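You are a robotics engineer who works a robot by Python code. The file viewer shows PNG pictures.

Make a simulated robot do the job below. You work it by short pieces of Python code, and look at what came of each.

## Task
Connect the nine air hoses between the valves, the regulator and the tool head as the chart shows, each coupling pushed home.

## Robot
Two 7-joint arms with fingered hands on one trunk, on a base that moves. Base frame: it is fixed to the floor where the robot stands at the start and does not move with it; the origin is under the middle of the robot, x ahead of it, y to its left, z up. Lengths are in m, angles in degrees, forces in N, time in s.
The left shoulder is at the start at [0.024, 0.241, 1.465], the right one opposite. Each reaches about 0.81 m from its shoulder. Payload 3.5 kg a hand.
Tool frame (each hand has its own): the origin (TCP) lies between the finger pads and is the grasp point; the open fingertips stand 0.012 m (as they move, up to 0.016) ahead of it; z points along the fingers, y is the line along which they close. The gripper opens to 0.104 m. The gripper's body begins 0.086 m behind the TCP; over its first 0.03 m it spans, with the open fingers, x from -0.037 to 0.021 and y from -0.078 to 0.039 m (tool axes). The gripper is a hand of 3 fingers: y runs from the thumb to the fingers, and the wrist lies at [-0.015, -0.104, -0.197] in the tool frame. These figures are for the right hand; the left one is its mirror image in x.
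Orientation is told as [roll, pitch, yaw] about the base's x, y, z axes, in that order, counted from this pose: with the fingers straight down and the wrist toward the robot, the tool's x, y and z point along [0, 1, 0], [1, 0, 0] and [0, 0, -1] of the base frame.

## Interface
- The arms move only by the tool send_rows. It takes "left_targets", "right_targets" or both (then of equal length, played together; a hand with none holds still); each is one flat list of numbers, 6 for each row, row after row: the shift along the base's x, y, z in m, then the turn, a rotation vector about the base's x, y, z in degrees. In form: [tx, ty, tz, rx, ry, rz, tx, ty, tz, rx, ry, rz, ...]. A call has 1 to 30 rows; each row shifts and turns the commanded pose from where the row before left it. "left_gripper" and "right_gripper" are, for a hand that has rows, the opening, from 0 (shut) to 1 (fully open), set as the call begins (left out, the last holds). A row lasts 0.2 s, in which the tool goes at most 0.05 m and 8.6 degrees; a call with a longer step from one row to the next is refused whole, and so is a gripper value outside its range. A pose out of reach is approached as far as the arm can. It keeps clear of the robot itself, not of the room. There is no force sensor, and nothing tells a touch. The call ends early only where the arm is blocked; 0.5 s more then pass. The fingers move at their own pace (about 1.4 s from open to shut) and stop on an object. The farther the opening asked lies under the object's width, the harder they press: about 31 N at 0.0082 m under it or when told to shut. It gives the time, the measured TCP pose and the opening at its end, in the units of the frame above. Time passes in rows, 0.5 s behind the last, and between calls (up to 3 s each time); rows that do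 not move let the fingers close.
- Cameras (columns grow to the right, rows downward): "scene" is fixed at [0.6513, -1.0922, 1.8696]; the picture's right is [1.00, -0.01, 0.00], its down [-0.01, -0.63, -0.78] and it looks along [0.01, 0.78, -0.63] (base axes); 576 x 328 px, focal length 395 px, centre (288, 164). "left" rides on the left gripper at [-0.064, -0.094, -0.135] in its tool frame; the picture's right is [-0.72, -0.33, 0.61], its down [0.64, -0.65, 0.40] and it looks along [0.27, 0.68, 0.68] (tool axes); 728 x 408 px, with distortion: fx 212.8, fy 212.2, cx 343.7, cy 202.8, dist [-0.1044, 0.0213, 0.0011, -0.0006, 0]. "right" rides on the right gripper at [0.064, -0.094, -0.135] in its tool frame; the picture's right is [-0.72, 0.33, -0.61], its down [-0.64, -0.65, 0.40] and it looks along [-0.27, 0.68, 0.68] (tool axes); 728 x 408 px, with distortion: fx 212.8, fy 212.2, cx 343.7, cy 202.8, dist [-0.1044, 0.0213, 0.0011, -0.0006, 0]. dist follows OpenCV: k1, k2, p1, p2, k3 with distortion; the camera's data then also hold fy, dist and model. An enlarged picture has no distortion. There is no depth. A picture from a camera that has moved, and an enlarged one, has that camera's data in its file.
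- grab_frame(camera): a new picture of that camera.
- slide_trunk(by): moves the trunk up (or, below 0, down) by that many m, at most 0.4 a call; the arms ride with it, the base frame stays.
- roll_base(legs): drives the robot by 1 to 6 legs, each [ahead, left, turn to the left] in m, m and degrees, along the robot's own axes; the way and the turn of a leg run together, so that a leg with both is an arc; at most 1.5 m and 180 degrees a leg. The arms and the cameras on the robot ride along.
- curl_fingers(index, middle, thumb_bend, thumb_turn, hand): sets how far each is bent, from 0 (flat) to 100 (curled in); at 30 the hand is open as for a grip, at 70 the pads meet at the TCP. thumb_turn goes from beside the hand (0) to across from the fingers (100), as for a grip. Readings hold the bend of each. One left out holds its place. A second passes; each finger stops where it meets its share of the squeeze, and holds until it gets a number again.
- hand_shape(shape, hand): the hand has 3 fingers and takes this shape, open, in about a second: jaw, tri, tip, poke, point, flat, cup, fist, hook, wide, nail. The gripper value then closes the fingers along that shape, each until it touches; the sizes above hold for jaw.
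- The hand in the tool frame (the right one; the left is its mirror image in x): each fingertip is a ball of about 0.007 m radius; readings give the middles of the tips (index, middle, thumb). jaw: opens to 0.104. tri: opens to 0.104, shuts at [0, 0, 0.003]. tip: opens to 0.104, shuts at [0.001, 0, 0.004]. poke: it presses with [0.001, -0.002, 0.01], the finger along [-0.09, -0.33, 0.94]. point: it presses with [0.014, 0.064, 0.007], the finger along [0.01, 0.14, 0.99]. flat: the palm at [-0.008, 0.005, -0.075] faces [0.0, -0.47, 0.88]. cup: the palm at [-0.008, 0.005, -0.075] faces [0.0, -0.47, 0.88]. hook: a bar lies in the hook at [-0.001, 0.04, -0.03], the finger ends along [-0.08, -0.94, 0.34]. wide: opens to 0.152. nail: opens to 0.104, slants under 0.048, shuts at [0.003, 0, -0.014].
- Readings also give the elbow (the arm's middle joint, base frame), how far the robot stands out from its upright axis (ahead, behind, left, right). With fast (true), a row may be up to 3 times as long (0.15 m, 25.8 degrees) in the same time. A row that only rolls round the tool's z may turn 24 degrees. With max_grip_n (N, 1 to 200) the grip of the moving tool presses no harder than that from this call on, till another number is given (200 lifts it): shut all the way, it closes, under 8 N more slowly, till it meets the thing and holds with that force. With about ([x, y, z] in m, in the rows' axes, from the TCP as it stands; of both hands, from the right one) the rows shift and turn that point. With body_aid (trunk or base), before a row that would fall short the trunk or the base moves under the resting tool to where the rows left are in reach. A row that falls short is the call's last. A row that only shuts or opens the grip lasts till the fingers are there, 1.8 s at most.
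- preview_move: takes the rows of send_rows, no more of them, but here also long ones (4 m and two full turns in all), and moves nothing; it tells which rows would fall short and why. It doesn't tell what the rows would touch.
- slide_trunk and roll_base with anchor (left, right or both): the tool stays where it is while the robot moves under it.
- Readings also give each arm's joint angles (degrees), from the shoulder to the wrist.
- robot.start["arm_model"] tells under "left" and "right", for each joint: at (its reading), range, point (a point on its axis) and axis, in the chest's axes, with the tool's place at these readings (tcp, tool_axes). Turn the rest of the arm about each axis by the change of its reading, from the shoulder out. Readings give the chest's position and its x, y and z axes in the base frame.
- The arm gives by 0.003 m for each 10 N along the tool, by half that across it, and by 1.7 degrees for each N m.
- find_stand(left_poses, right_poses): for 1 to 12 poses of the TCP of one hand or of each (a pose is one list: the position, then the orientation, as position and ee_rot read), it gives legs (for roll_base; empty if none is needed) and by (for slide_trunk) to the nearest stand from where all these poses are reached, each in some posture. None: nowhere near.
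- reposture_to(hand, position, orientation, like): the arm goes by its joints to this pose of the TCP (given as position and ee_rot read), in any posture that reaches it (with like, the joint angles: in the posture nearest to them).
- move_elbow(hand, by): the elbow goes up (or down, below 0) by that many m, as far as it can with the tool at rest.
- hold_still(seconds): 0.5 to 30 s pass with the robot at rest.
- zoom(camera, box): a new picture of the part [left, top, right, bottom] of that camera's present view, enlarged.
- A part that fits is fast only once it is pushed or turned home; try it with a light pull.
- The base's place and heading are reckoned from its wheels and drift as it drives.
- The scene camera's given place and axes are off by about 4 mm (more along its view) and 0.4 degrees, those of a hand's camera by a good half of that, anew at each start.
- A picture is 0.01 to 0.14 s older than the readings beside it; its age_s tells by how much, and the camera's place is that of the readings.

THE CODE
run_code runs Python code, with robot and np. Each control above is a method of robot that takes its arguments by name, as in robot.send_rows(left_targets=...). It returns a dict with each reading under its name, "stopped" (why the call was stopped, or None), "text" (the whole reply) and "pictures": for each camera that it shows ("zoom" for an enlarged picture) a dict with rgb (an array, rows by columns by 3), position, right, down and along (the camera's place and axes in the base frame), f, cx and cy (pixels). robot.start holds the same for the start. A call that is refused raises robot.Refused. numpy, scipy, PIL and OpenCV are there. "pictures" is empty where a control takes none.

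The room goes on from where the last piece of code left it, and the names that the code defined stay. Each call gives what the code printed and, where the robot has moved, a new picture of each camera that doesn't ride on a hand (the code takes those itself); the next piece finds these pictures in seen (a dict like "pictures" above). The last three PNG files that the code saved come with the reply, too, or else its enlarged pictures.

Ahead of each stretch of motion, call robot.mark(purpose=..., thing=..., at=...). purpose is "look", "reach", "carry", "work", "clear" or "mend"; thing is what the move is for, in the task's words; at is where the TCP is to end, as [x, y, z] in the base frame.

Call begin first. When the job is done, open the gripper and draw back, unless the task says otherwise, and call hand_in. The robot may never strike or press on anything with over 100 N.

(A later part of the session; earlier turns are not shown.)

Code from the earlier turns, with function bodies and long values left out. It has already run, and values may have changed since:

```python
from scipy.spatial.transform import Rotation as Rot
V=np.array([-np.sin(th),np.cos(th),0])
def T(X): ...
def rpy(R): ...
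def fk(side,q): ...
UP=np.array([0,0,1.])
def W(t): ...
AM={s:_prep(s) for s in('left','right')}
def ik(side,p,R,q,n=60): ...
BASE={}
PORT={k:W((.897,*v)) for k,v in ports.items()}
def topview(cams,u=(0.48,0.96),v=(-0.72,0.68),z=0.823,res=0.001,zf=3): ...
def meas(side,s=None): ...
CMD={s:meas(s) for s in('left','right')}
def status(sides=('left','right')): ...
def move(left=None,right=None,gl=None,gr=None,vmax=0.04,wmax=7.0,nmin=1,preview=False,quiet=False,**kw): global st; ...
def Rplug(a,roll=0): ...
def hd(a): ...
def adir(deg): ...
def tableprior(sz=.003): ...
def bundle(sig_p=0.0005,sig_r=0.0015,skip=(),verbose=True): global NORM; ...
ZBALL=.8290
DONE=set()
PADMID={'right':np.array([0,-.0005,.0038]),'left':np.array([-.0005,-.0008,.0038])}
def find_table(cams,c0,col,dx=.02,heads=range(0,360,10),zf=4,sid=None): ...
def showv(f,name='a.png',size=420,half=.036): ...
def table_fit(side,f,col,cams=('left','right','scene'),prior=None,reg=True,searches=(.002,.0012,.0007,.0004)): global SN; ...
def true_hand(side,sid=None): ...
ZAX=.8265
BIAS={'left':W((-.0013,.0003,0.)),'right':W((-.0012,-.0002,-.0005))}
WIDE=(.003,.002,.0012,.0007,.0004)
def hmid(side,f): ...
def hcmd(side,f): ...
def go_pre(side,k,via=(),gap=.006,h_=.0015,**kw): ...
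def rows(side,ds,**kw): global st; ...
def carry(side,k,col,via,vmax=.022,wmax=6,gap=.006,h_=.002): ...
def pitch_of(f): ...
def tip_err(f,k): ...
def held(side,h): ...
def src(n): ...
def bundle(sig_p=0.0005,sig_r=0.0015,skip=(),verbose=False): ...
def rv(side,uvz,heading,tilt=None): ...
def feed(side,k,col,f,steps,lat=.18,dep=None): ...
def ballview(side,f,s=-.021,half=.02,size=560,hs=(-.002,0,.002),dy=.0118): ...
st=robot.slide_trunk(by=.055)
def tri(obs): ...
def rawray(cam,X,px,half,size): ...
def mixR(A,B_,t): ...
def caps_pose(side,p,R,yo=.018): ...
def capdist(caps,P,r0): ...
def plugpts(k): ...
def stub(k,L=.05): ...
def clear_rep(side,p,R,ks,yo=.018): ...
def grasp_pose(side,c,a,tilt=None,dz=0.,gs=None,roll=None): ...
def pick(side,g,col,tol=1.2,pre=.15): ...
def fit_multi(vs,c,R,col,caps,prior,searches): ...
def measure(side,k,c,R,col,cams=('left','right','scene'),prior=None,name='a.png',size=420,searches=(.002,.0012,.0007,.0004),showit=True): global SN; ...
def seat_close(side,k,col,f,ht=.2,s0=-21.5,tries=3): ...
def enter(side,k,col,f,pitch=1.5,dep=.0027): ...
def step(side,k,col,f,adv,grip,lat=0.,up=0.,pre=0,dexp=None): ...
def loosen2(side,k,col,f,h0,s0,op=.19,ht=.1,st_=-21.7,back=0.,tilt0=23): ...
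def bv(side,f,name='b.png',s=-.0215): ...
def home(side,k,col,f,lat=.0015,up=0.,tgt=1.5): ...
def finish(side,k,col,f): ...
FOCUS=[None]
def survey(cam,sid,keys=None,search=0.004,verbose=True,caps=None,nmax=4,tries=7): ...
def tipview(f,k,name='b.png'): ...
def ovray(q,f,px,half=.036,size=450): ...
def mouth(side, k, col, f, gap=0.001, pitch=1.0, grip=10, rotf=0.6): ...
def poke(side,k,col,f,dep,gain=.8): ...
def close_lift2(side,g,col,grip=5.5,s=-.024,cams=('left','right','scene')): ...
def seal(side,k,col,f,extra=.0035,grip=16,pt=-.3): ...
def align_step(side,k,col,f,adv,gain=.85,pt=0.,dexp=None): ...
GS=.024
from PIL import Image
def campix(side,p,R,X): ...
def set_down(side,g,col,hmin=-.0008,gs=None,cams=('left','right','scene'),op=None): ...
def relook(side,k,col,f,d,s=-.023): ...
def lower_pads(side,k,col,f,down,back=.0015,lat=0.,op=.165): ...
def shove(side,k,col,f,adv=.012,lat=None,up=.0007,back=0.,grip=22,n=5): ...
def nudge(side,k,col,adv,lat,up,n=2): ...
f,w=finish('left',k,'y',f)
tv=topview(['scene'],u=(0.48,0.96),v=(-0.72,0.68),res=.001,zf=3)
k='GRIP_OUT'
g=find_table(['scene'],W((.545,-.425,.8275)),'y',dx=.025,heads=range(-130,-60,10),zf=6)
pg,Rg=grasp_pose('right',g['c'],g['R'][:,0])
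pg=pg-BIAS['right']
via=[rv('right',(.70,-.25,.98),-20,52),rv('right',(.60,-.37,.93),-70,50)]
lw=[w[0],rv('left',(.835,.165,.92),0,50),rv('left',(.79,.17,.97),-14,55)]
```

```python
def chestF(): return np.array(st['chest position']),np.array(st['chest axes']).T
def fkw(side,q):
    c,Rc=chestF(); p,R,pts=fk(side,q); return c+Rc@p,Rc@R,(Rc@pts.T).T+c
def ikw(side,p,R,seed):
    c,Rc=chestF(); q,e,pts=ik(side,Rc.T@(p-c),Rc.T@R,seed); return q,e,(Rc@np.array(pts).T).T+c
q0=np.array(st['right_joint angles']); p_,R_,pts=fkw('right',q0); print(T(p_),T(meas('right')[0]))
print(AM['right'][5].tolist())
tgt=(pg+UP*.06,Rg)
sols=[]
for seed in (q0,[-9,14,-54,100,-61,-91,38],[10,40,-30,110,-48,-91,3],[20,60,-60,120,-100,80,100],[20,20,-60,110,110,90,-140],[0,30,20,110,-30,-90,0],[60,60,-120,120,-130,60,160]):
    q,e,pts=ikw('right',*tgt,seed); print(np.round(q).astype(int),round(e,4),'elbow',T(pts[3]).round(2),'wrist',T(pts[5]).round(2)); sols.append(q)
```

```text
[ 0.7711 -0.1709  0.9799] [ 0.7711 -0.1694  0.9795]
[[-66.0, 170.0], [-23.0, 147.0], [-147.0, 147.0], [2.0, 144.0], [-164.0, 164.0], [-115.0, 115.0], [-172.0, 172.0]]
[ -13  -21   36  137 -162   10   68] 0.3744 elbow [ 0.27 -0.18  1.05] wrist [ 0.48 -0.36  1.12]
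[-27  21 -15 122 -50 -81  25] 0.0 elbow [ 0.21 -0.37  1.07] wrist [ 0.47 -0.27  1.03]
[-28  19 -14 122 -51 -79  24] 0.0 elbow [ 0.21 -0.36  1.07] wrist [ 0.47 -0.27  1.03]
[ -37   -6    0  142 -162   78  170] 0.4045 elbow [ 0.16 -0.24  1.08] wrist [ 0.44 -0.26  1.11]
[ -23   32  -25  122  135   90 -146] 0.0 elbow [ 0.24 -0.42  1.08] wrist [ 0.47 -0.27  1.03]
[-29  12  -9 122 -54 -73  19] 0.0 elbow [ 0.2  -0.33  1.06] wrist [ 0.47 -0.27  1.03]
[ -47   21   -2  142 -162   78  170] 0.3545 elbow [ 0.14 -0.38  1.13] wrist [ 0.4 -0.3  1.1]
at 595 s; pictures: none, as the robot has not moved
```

```python
q1=sols[1]
for t in np.linspace(0,1,11):
    q=q0+(q1-q0)*t; p_,R_,pts=fkw('right',q); cam=p_+R_@np.array([.064,-.094,-.135])
    print('%.1f'%t,T(p_).round(3),'z-axis',T(R_[:,2]).round(2),'cam',T(cam).round(2),'wrist',T(pts[5]).round(2),'elb',T(pts[3]).round(2))
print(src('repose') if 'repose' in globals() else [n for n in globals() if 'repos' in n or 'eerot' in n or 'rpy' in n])
```

```text
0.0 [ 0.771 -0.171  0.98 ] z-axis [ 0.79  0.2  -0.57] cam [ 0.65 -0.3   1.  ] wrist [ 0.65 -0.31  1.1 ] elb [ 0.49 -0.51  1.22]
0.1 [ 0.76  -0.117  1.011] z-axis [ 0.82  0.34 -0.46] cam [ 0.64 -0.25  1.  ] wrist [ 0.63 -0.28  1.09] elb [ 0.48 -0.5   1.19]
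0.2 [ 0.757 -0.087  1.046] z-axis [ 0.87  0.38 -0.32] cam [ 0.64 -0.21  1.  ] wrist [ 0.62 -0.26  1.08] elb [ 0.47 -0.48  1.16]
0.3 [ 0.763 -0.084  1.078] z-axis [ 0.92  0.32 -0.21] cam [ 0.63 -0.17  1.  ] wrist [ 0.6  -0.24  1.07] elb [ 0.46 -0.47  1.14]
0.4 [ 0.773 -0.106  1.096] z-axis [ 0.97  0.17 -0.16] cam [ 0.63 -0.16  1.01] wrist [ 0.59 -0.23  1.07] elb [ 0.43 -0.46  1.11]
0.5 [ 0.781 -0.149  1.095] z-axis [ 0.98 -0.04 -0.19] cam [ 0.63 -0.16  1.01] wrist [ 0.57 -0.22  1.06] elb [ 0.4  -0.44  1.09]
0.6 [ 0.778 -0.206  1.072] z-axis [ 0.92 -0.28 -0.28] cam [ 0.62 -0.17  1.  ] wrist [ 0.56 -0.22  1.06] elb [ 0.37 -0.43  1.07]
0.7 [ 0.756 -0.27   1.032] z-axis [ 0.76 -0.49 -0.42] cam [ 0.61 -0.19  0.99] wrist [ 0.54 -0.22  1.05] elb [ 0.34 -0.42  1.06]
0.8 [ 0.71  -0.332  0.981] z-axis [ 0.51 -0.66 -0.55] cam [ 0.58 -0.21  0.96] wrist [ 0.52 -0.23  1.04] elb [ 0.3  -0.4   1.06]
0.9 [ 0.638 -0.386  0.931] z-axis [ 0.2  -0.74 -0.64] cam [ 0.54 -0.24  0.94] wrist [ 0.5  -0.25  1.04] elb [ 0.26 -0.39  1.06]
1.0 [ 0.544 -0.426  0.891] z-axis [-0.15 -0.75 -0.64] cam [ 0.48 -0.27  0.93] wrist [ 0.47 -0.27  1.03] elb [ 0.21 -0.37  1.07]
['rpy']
at 595 s; pictures: none, as the robot has not moved
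```

```python
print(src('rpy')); print(rpy(meas('right')[1]), st['right_ee_rot'])
robot.mark(purpose='clear',thing='yellow hose coupling at 2B',at=[float(x) for x in lw[-1][0]])
move(left=lw,vmax=.03)
```

```text
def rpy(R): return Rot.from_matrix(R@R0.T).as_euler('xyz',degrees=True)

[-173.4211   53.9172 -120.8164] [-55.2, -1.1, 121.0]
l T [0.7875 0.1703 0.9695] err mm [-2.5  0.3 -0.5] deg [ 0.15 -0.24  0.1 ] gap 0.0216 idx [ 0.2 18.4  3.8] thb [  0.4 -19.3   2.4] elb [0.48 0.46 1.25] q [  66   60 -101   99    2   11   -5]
at 596 s; pictures: scene
```

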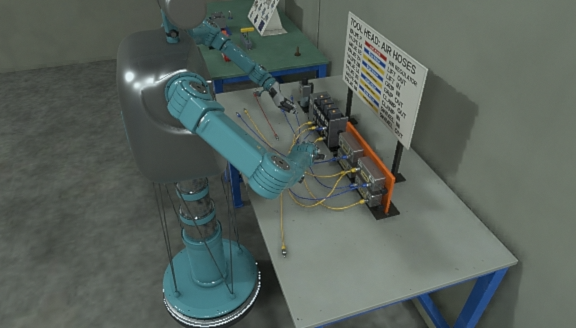

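```python
def rpy(R): return Rot.from_matrix(R@np.array([[0,1,0],[1,0,0],[0,0,-1.]]).T).as_euler('xyz',degrees=True)
chk_=rpy(meas('right')[1]); print(chk_, st['right_ee_rot'])
assert np.abs(chk_-np.array(st['right_ee_rot'])).max()<.3
def repose(side,p,R,like):
    global st
    st=robot.reposture_to(hand=side,position=[float(x) for x in p],orientation=[float(x) for x in rpy(R)],like=[float(x) for x in like]); BASE.clear(); CMD[side]=(np.array(p),R)
    print(st['stopped']); status()
robot.mark(purpose='reach',thing='yellow hose coupling for GRIP OUT',at=[float(x) for x in pg])
tgt=(pg+UP*.045,Rg); q1,e,_=ikw('right',*tgt,sols[1]); print(q1.round(),e)
repose('right',*tgt,q1)
```

```text
[-55.2  -1.1 121. ] [-55.2, -1.1, 121.0]
[-28.  15. -12. 119. -53. -74.  24.] 5.121441430264936e-16
None
l T [0.7874 0.1703 0.9694] err mm [-2.6  0.3 -0.6] deg [ 0.05 -0.22  0.1 ] gap 0.0216 idx [ 0.2 18.4  3.8] thb [  0.4 -19.3   2.4] elb [0.48 0.46 1.25] q [  66   60 -101   99    2   11   -5]
r T [ 0.5444 -0.4269  0.8762] err mm [-0.1 -0.4  0. ] deg [-0.14 -0.18  0.25] gap 0.0227 idx [ 0. 18.  4.] thb [  0.8 -18.5   2.8] elb [ 0.2  -0.34  1.07] q [-29  14 -11 119 -54 -73  23]
at 600 s; pictures: scene
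```

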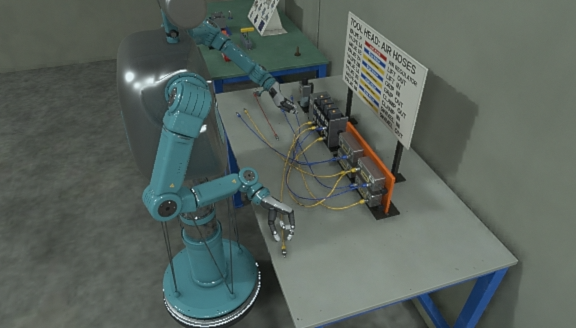

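```python
FOCUS[0]='GRIP_OUT'
g0=g
g=table_fit('right',g0,'y',prior=tableprior(.0012),searches=WIDE); print(hcmd('right',g),hmid('right',g)); showv(g,'a.png',size=450)
```

```text
c [ 0.5378 -0.4528  0.8266] head -103.6 pitch -0.0 roll 0.3 n [(99, 45), (107, 69), (125, 58)] sd [0.07 0.06 0.08] [array([-24.3,  18.5,  47.4]), array([-24.6, -18. ,  46.8])]
[-24.    0.   47.4] [-23.9   0.   47.1]
at 600 s; pictures: a.png
```

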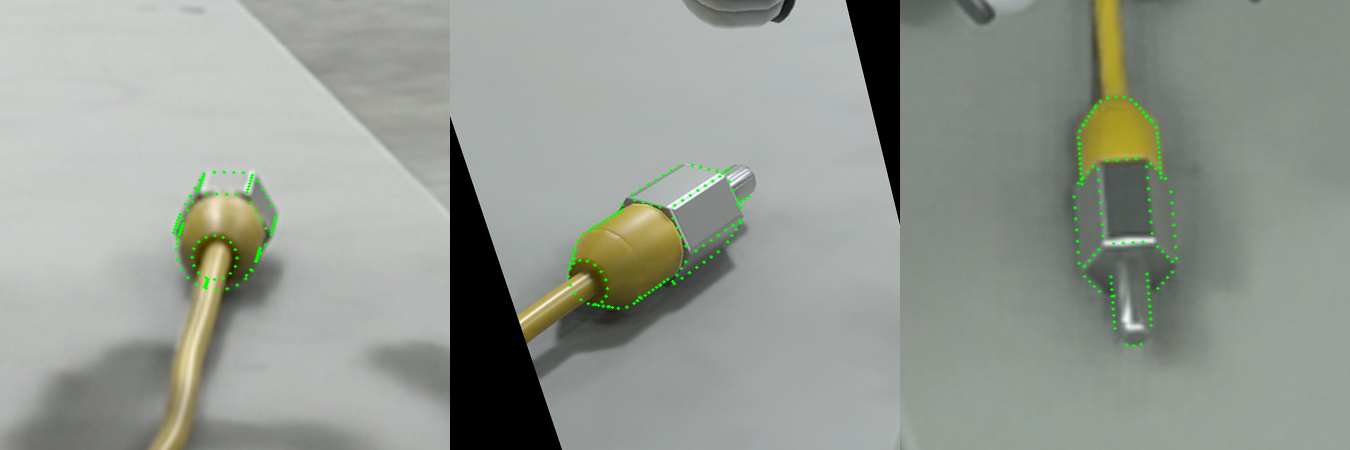

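```python
def set_down(side,g,col,hmin=-.0008,gs=None,cams=('left','right','scene'),op=None):
    pc,Rc=CMD[side]; gs=gs or GS; a=g['R'][:,0]*np.array([1,1,0]); a/=np.linalg.norm(a)
    Xb=g['c']-g['R'][:,0]*gs
    pp,RR=true_hand(side); pr,Rr=meas(side); now=(pp+RR@PADMID[side])*.6+.4*(pr+Rr@PADMID[side])
    Rg=grasp_pose(side,g['c'],a)[1]; d=Xb+UP*hmin-now
    pg=pc+Rc@PADMID[side]+d-Rg@PADMID[side]; print('shift',(T(d)*1000).round(1))
    if -d[2]>.028:
        move(**{side:[(pg+UP*.016,Rg)]},vmax=.016,quiet=True) if False else None
    kw={side:[(pg+UP*.009,Rg),(pg,Rg)]}
    if op is not None: kw['g'+side[0]]=op
    move(**kw,vmax=.008 if -d[2]<.028 else .011)
    h=table_fit(side,g,col,cams=cams,prior=tableprior(.0008)); print('open',hcmd(side,h),hmid(side,h)); return h
g0=g
g=set_down('right',g0,'y',hmin=0.0003,op=.2)
showv(g,'a.png',size=450); bv('right',g,s=-.024)
```

```text
shift [  0.    0.1 -46.8]
r T [ 0.5455 -0.4255  0.8299] err mm [0.9 0.8 0.6] deg [-0.24 -0.15 -0.01] gap 0.0225 idx [ 0. 18.  4.] thb [ -0.8 -18.    3.5] elb [ 0.22 -0.33  1.05] q [-26  12 -11 108 -58 -69  31]
c [ 0.538  -0.4533  0.8267] head -101.5 pitch -0.2 roll 0.8 n [(93, 24), (53, 29), (125, 41)] sd [0.07 0.08 0.14] [array([-24.9,  19.7,   1. ]), array([-26.1, -16.3,   1.2])]
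open [-24.5   0.5   0.4] [-25.8   1.2   0.7]
dy 18.4
at 601 s; pictures: scene, a.png, b.png
```

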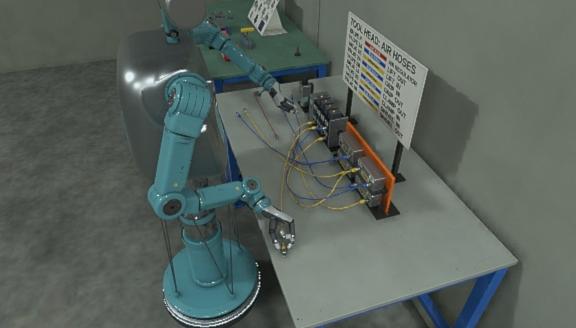

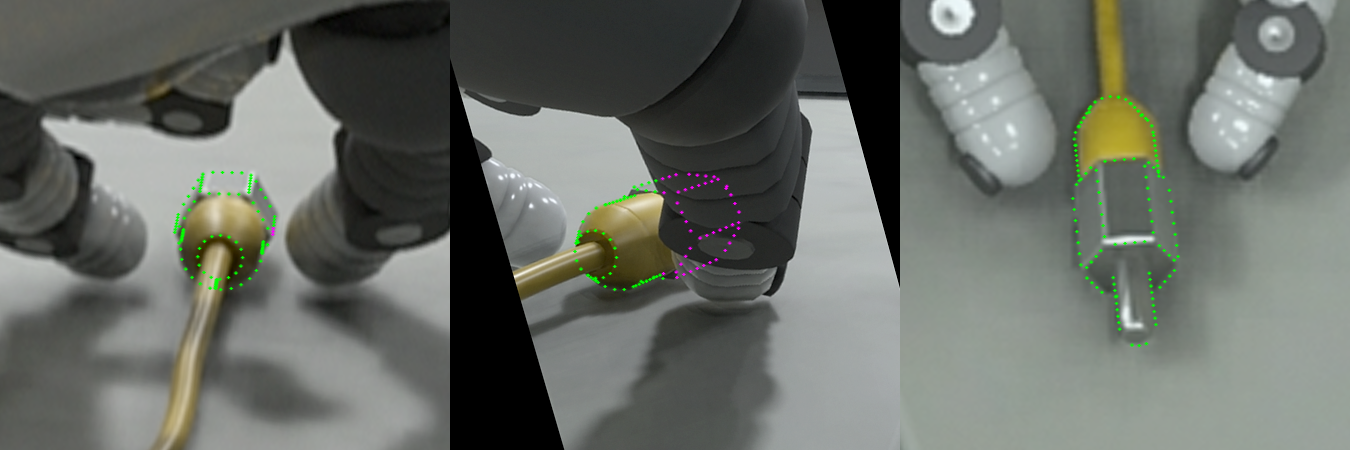

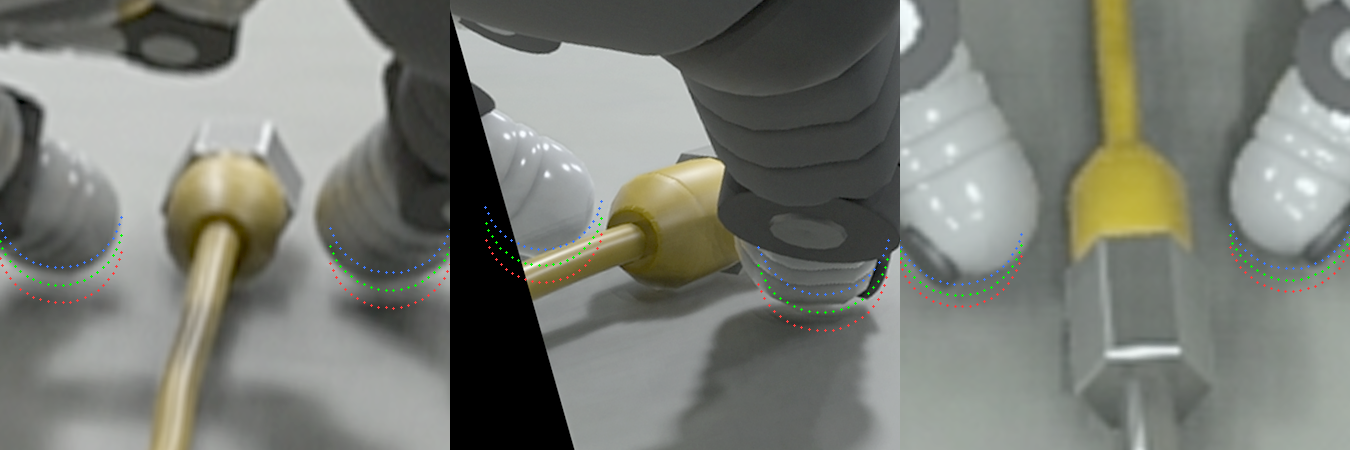

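```python
def trim(side,g,ds=0.,dl=0.,dz=0.,op=.17):
    Rp=Rplug(adir(hd(g['R'][:,0]))); rows(side,[Rp[:,0]*ds+Rp[:,1]*dl+UP*dz],**{side+'_gripper':op})
trim('right',g,ds=.0006,dl=-.0008,dz=-.0008)
h=close_lift2('right',g,'y')
```

```text
r T [ 0.5453 -0.4262  0.8304] err mm [1.6 0.6 1.9] deg [-0.14 -0.17 -0.2 ] gap 0.0193 idx [ 1.2 10.5  1.1] thb [  0.1 -11.4   1.4] elb [ 0.22 -0.33  1.05] q [-26  12 -11 108 -58 -69  31]
r T [ 0.5442 -0.4265  0.8285] err mm [ 0.6  0.3 -0. ] deg [-0.24 -0.15 -0.11] gap 0.0167 idx [ 1.6 11.9  3.5] thb [ -0.6 -11.7   2.3] elb [ 0.22 -0.33  1.05] q [-26  12 -11 108 -58 -69  31]
r T [ 0.5452 -0.4259  0.8425] err mm [ 1.6  0.9 -0. ] deg [-0.14 -0.17 -0.1 ] gap 0.0145 idx [ 1.6 11.9  3.5] thb [ -0.6 -11.7   2.3] elb [ 0.21 -0.33  1.06] q [-26  12 -11 111 -57 -70  29]
c [ 0.5375 -0.4534  0.8359] head -102.2 pitch -5.2 roll 2.5 n [(59, 29), (33, 15), (108, 42)] sd [0.07 0.13 0.18] [array([-26.7,  13.7,   0.9]), array([-27.1, -10. ,   2.9])]
tips apart 23.7
c [ 0.5376 -0.4532  0.8357] head -102.0 pitch -5.7 roll 3.6 n [(57, 27), (34, 19), (107, 39)] sd [0.07 0.13 0.18] [-24.3  -0.    2.2] [-25.7   1.3   1.8] True
dy 13.3
at 604 s; pictures: scene, a.png, b.png
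```

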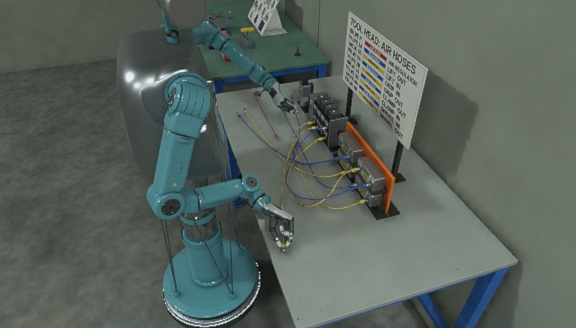

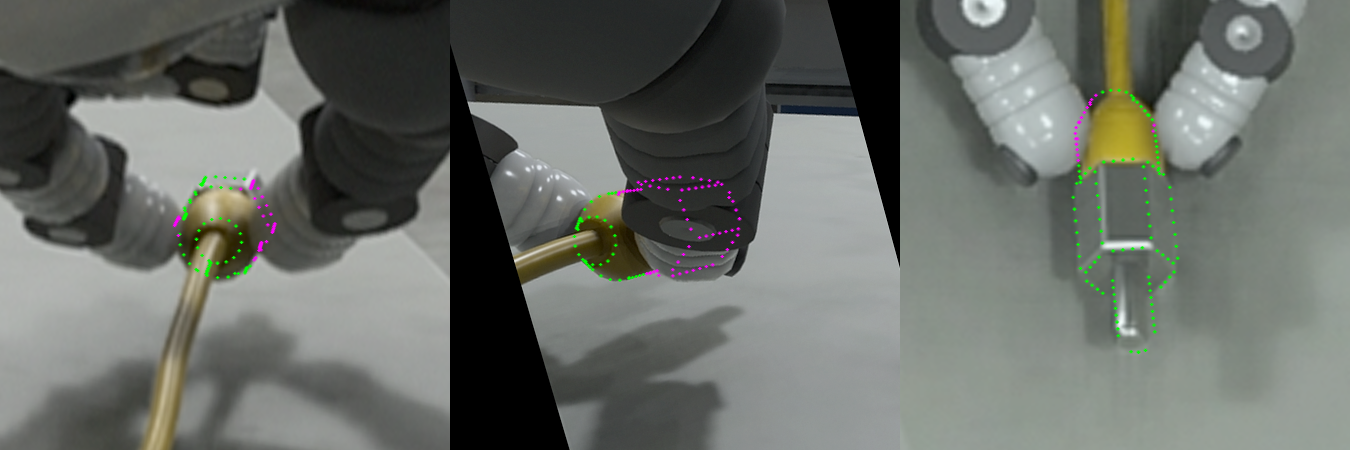

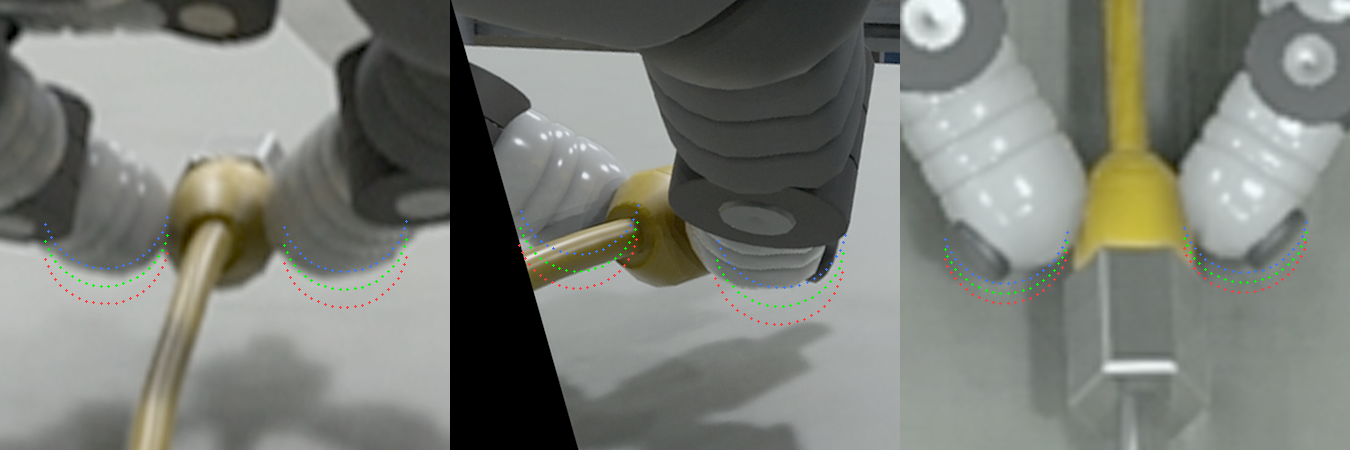

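```python
k='GRIP_OUT'
via=[rv('right',(.565,-.40,.875),-93),rv('right',(.63,-.30,.93),-65),rv('right',(.71,-.17,.965),-28),rv('right',(.79,-.095,.965),-4)]
wp=go_pre('right',k,via=via,gap=.0075,h_=.0015)
for w_ in wp[-3:]: print(clear_rep('right',w_[0],w_[1],['GRIP_IN','CLAMP_OUT','4A'],.012))
print(clear_rep('right',wp[-1][0]+NORM*.021,wp[-1][1],['GRIP_IN','CLAMP_OUT','4A'],.018))
r=move(right=wp,vmax=.018,wmax=4.2,preview=True)
```

```text
GRIP_IN plug (np.float64(86.5), 0) hose (np.float64(64.2), 0) CLAMP_OUT plug (np.float64(112.5), 3) hose (np.float64(102.8), 3) 4A plug (np.float64(162.2), 4) hose (np.float64(151.1), 4) face 94
GRIP_IN plug (np.float64(63.7), 1) hose (np.float64(47.3), 2) CLAMP_OUT plug (np.float64(72.3), 0) hose (np.float64(73.3), 0) 4A plug (np.float64(122.4), 8) hose (np.float64(120.2), 8) face 50
GRIP_IN plug (np.float64(57.1), 1) hose (np.float64(43.2), 2) CLAMP_OUT plug (np.float64(67.0), 0) hose (np.float64(70.4), 0) 4A plug (np.float64(117.6), 8) hose (np.float64(118.1), 8) face 38
GRIP_IN plug (np.float64(44.3), 1) hose (np.float64(40.1), 2) CLAMP_OUT plug (np.float64(66.1), 0) hose (np.float64(71.5), 0) 4A plug (np.float64(111.8), 5) hose (np.float64(113.8), 5) face 17
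29 rows; every row is in reach
right fingertips at the last pose, as now bent (base frame): [[0.831, 0.187, 0.938], [0.799, 0.161, 0.982], [0.838, 0.164, 0.94]]
at 604 s; pictures: scene
```

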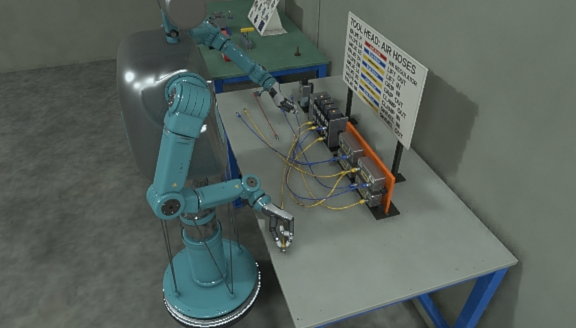

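```python
f=carry('right',k,'y',via,vmax=.018,wmax=4.2,h_=.0015,gap=.0075)
print(held('right',None)); bv('right',f,s=-.024)
```

```text
r T [ 0.8484 -0.08    0.9409] err mm [ 1.1 -0.6  0.2] deg [ 0.1  -0.2  -0.07] gap 0.0135 idx [ 1.6 11.9  3.5] thb [ -1.1 -12.4   2.5] elb [ 0.51 -0.38  1.12] q [ 40  27 -61  88  33 -28 -50]
GRIP_OUT: tip gap 4.2 lateral 1.50 up 6.09 (sd 0.19 0.10) yaw 1.6 pitch 8.3 n [(48, 36), (38, 14), (76, 48)]
[-26.8  -0.8   0.9] [-27.6  -0.4   1.4]
nail offset (x,z) -1.4 -1.2 score 385 -> pad s -26.1 h 2.6
tips apart 24.5
True
dy 12.2
at 611 s; pictures: scene, a.png, b.png
```

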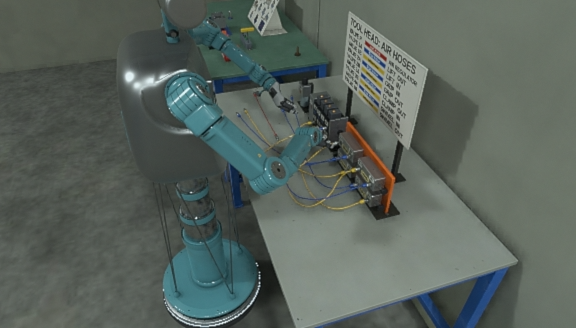

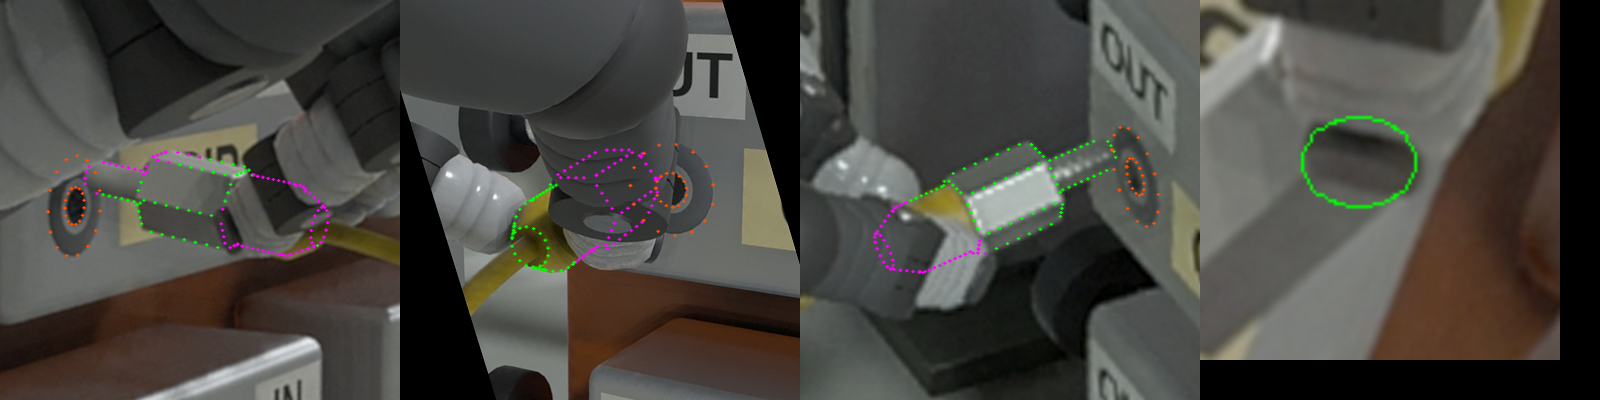

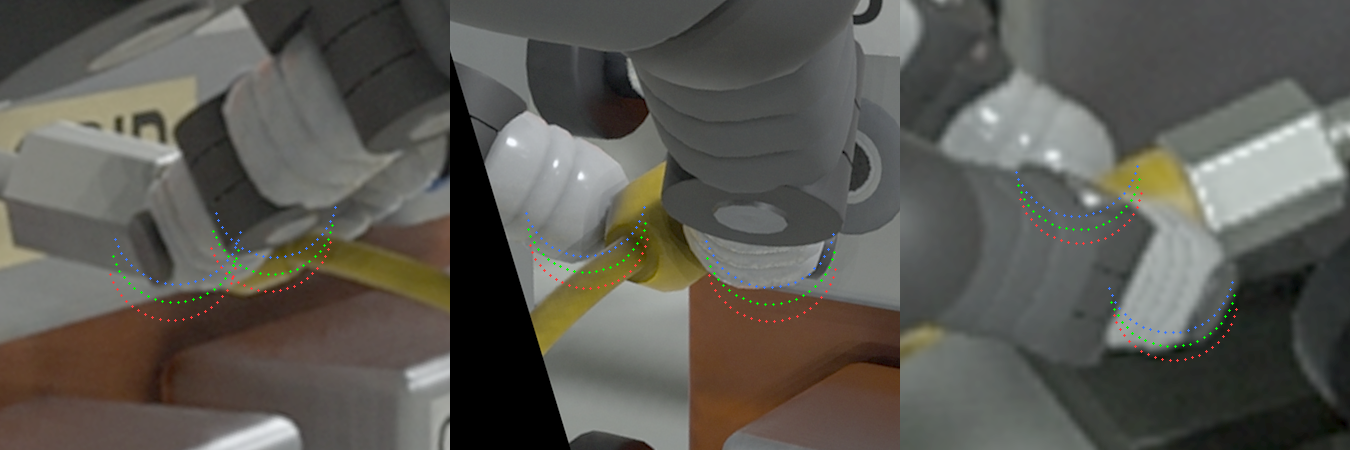

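```python
f=mouth('right',k,'y',f,gap=.0015,pitch=0.3,grip=9); print(held('right',None))
```

```text
r T [ 0.8502 -0.0803  0.941 ] err mm [ 0.2 -0.1  0.7] deg [-0.28 -0.19  0.16] gap 0.0129 idx [ 1.6 11.9  3.5] thb [ -1.1 -12.4   2.5] elb [ 0.53 -0.38  1.13] q [ 45  26 -64  86  43 -33 -51]
GRIP_OUT: tip gap 2.7 lateral 2.24 up -0.48 (sd 0.18 0.08) yaw 2.0 pitch 1.7 n [(72, 56), (41, 21), (65, 42)]
[-26.1  -1.7   2.7] [-26.5  -1.6   2.4]
nail offset (x,z) 0.2 -0.2 score 378 -> pad s -26.0 h 2.4
dy 12.2
tips apart 24.5
True
at 612 s; pictures: scene, a.png, b.png
```

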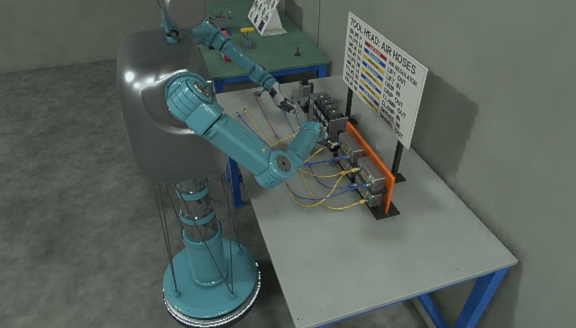

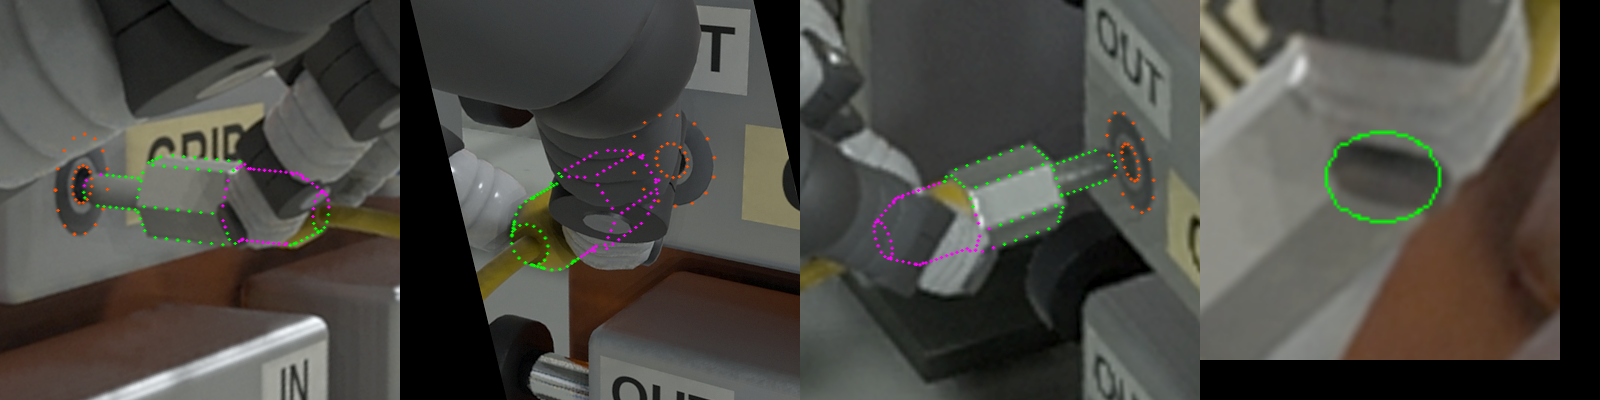

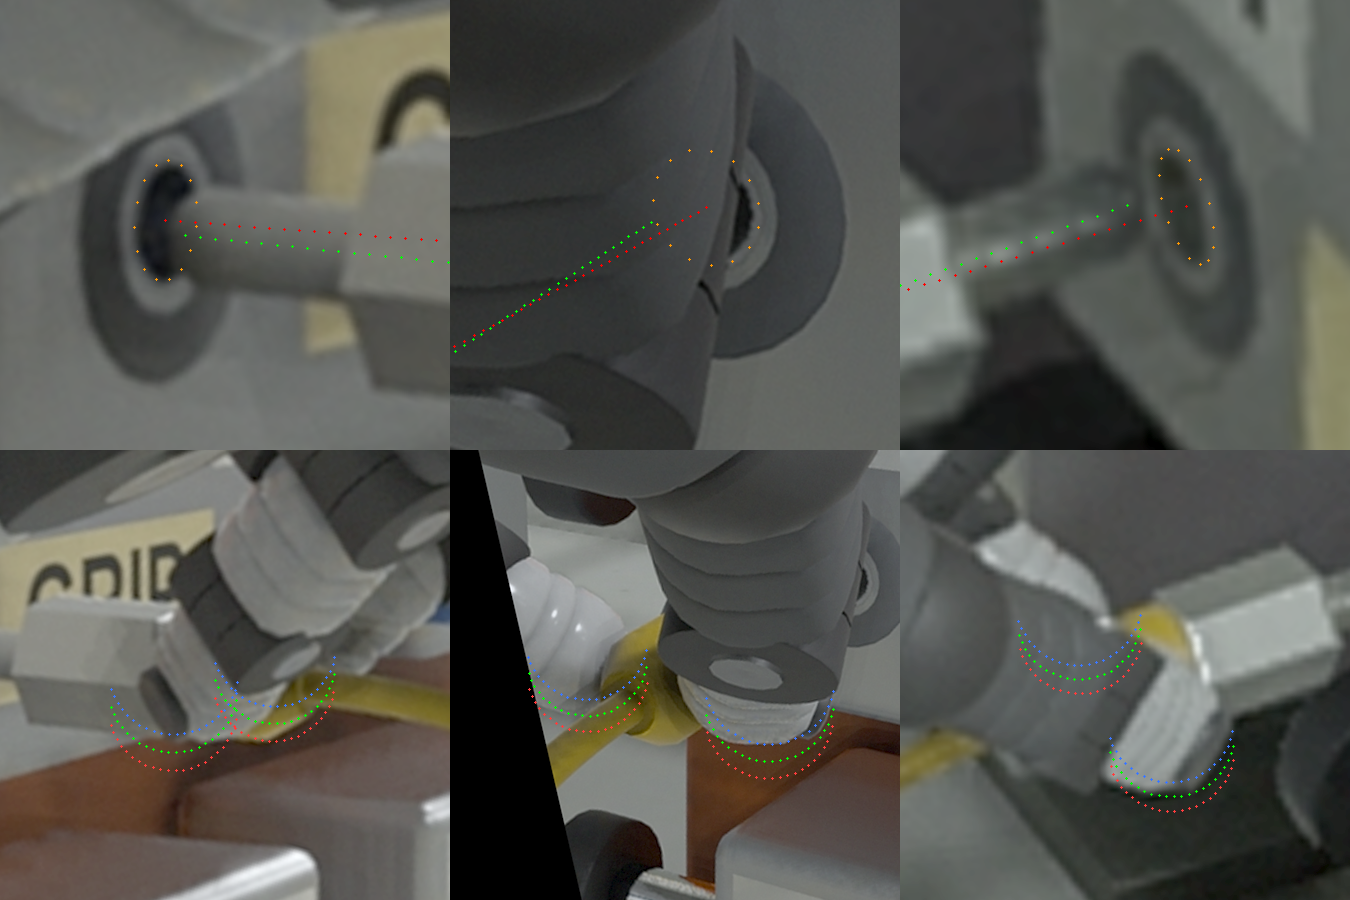

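```python
f=mouth('right',k,'y',f,gap=.0008,pitch=0.3,grip=9,rotf=.8); print(held('right',None))
```

```text
r T [ 0.8518 -0.0819  0.9426] err mm [-0.2 -0.7  0.8] deg [-0.04  0.16  0.18] gap 0.0129 idx [ 1.6 11.9  3.5] thb [ -1.1 -12.4   2.5] elb [ 0.53 -0.38  1.13] q [ 45  26 -63  86  42 -35 -49]
GRIP_OUT: tip gap 1.0 lateral -0.37 up 0.46 (sd 0.20 0.08) yaw 0.1 pitch 0.4 n [(64, 54), (42, 11), (68, 36)]
[-26.4  -2.2   1.9] [-26.2  -1.5   2. ]
nail offset (x,z) -0.2 0.0 score 388 -> pad s -25.8 h 2.3
dy 12.2
tips apart 24.5
True
at 612 s; pictures: scene, a.png, b.png
```

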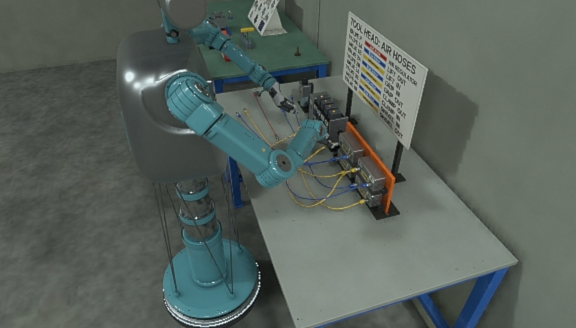

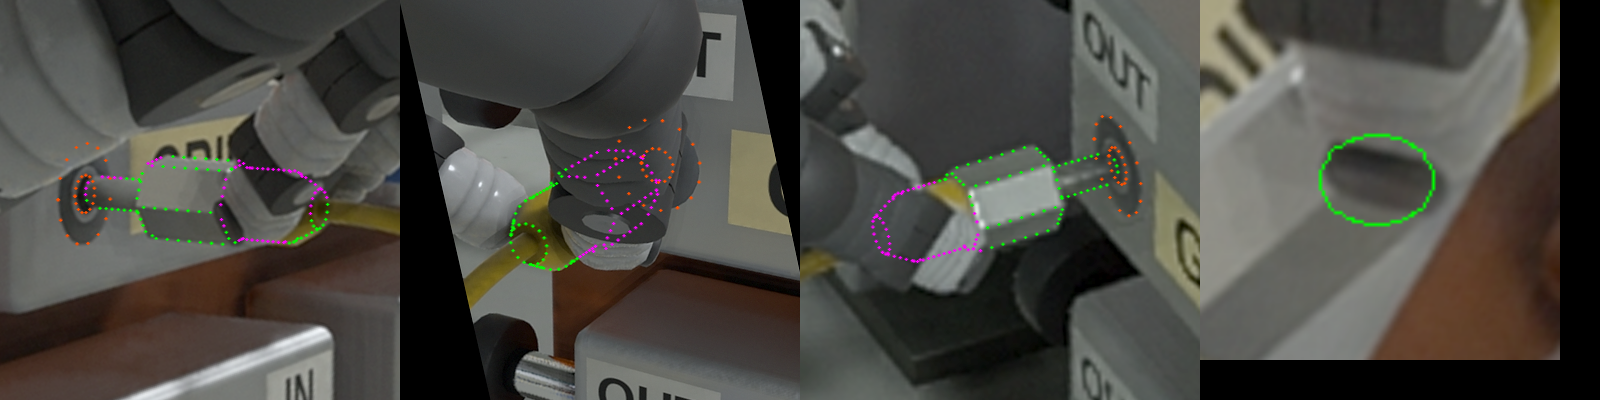

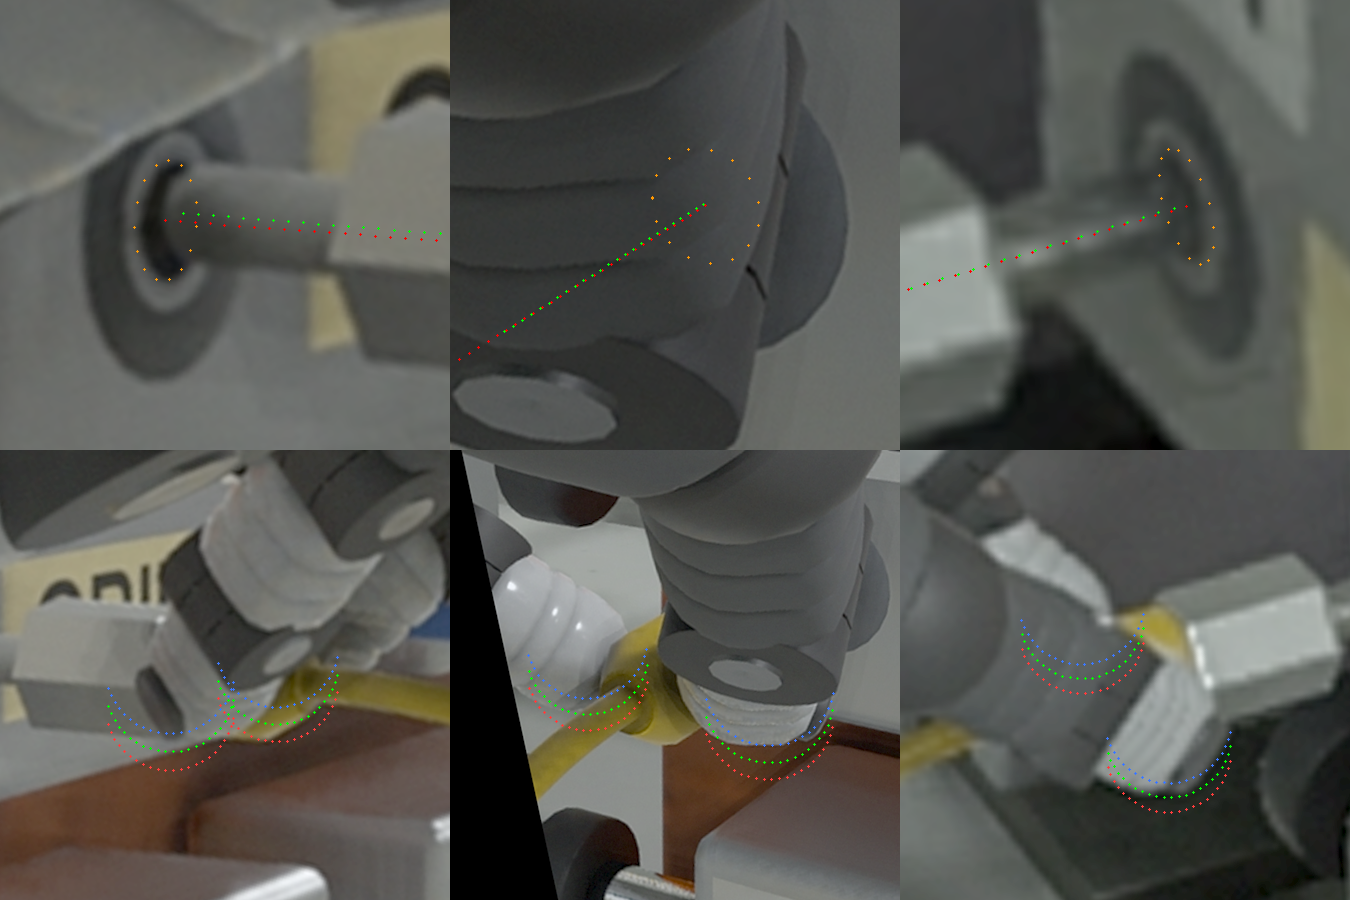

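```python
f=poke('right',k,'y',f,.0018,gain=.7)
e=tip_err(f,k); print(e)
if e[0]<-1.0 and np.hypot(e[1],e[2])<.7 and abs(pitch_of(f))<2:
    f=seal('right',k,'y',f,pt=.1)
```

```text
r T [ 0.8547 -0.0813  0.9415] err mm [-0.  -0.3 -0. ] deg [-0.24  0.17  0.18] gap 0.0129 idx [ 1.6 11.9  3.5] thb [ -1.1 -12.4   2.5] elb [ 0.54 -0.38  1.13] q [ 45  26 -63  85  43 -35 -49]
GRIP_OUT: tip gap -1.8 lateral -0.20 up 0.35 (sd 0.20 0.09) yaw 0.8 pitch 1.2 n [(54, 40), (41, 16), (67, 38)]
[-26.   -0.9   2.1] [-26.2  -0.9   2.4]
nail offset (x,z) -0.2 -1.0 score 392 -> pad s -26.1 h 2.5
dy 12.2
tips apart 24.5
True
[-1.7722 -0.2035  0.3494]
up 0.7 lat 0.3
r T [ 0.8561 -0.0809  0.9416] err mm [ 0.1 -0.1 -0.7] deg [-0.24  0.17  0.18] gap 0.0131 idx [ 1.6 11.9  3.5] thb [  0.3 -12.    3.4] elb [ 0.54 -0.38  1.13] q [ 46  25 -63  84  43 -35 -49]
r T [ 0.858  -0.0799  0.9439] err mm [-1.4  1.4  1.4] deg [-0.23  0.37  0.18] gap 0.0107 idx [ 0.6 11.2  2.4] thb [  0.  -10.8   3.2] elb [ 0.54 -0.37  1.13] q [ 46  25 -63  84  44 -35 -50]
GRIP_OUT: tip gap -4.1 lateral -0.03 up 0.04 (sd 0.15 0.09) yaw -0.6 pitch 0.8 n [(69, 47), (39, 20), (62, 36)]
[-25.2  -0.9   4.4] [-23.7  -2.3   3.3]
nail offset (x,z) 0.8 -0.2 score 384 -> pad s -25.7 h 3.6
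dy 11.8
tips apart 22.0
depth 4.1 True
at 615 s; pictures: scene, a.png, b.png
```

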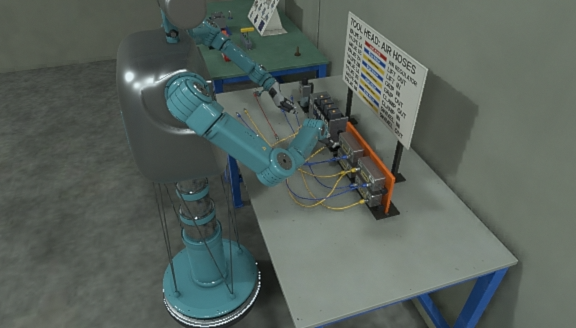

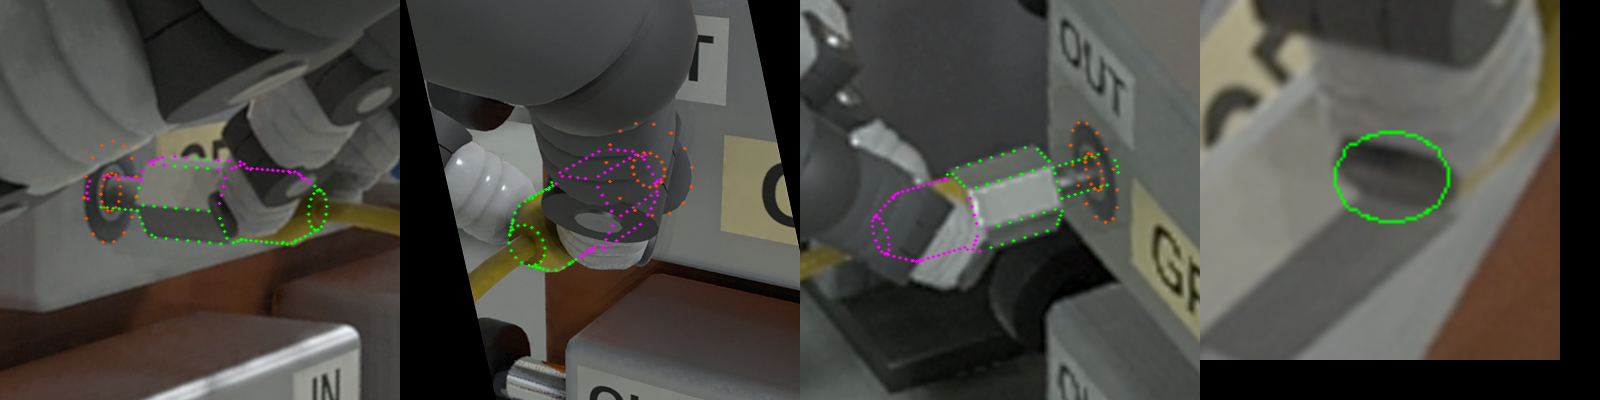

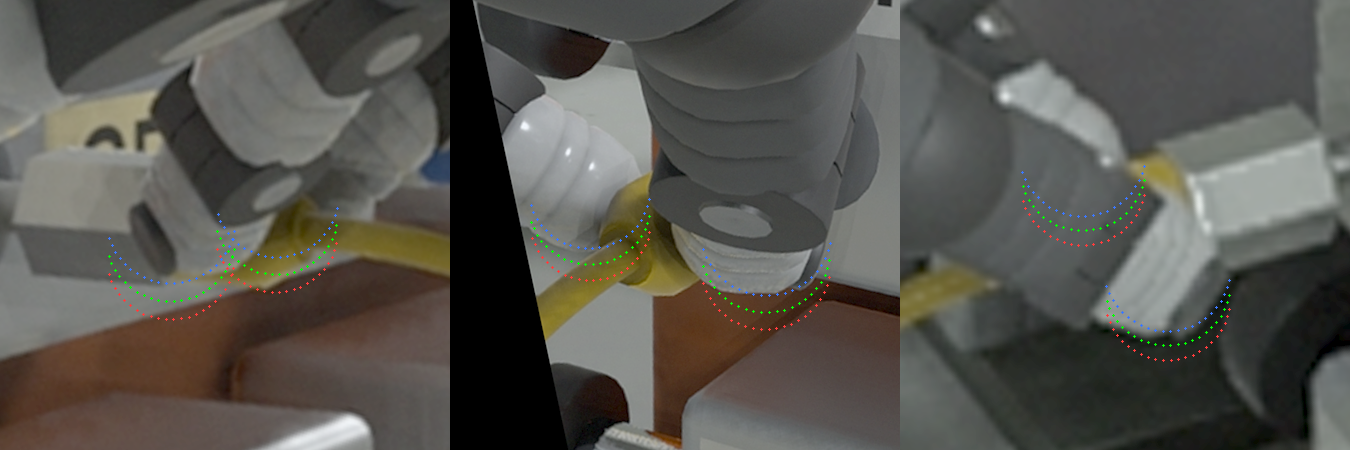

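```python
rows('right',[NORM*.0015-V*.0003,NORM*.0015-V*.0002])
f=relook('right',k,'y',f,.0065)
```

```text
r T [ 0.8639 -0.0821  0.9446] err mm [ 1.5 -0.3  2.1] deg [-0.24  0.07  0.18] gap 0.0044 idx [ 1.  11.5  4.3] thb [ 0.1 -7.4  3. ] elb [ 0.54 -0.37  1.13] q [ 47  25 -63  83  45 -35 -51]
GRIP_OUT: tip gap -2.9 lateral 0.22 up 0.09 (sd 0.17 0.16) yaw 7.8 pitch -0.2 n [(73, 6), (48, 12), (54, 11)]
[-17.9   0.9   4. ] [-19.7   2.    2.7]
nail offset (x,z) 3.2 -3.0 score 390 -> pad s -19.7 h 4.2
dy 11.8
tips apart 19.0
depth 2.9 False
at 616 s; pictures: scene, a.png, b.png
```

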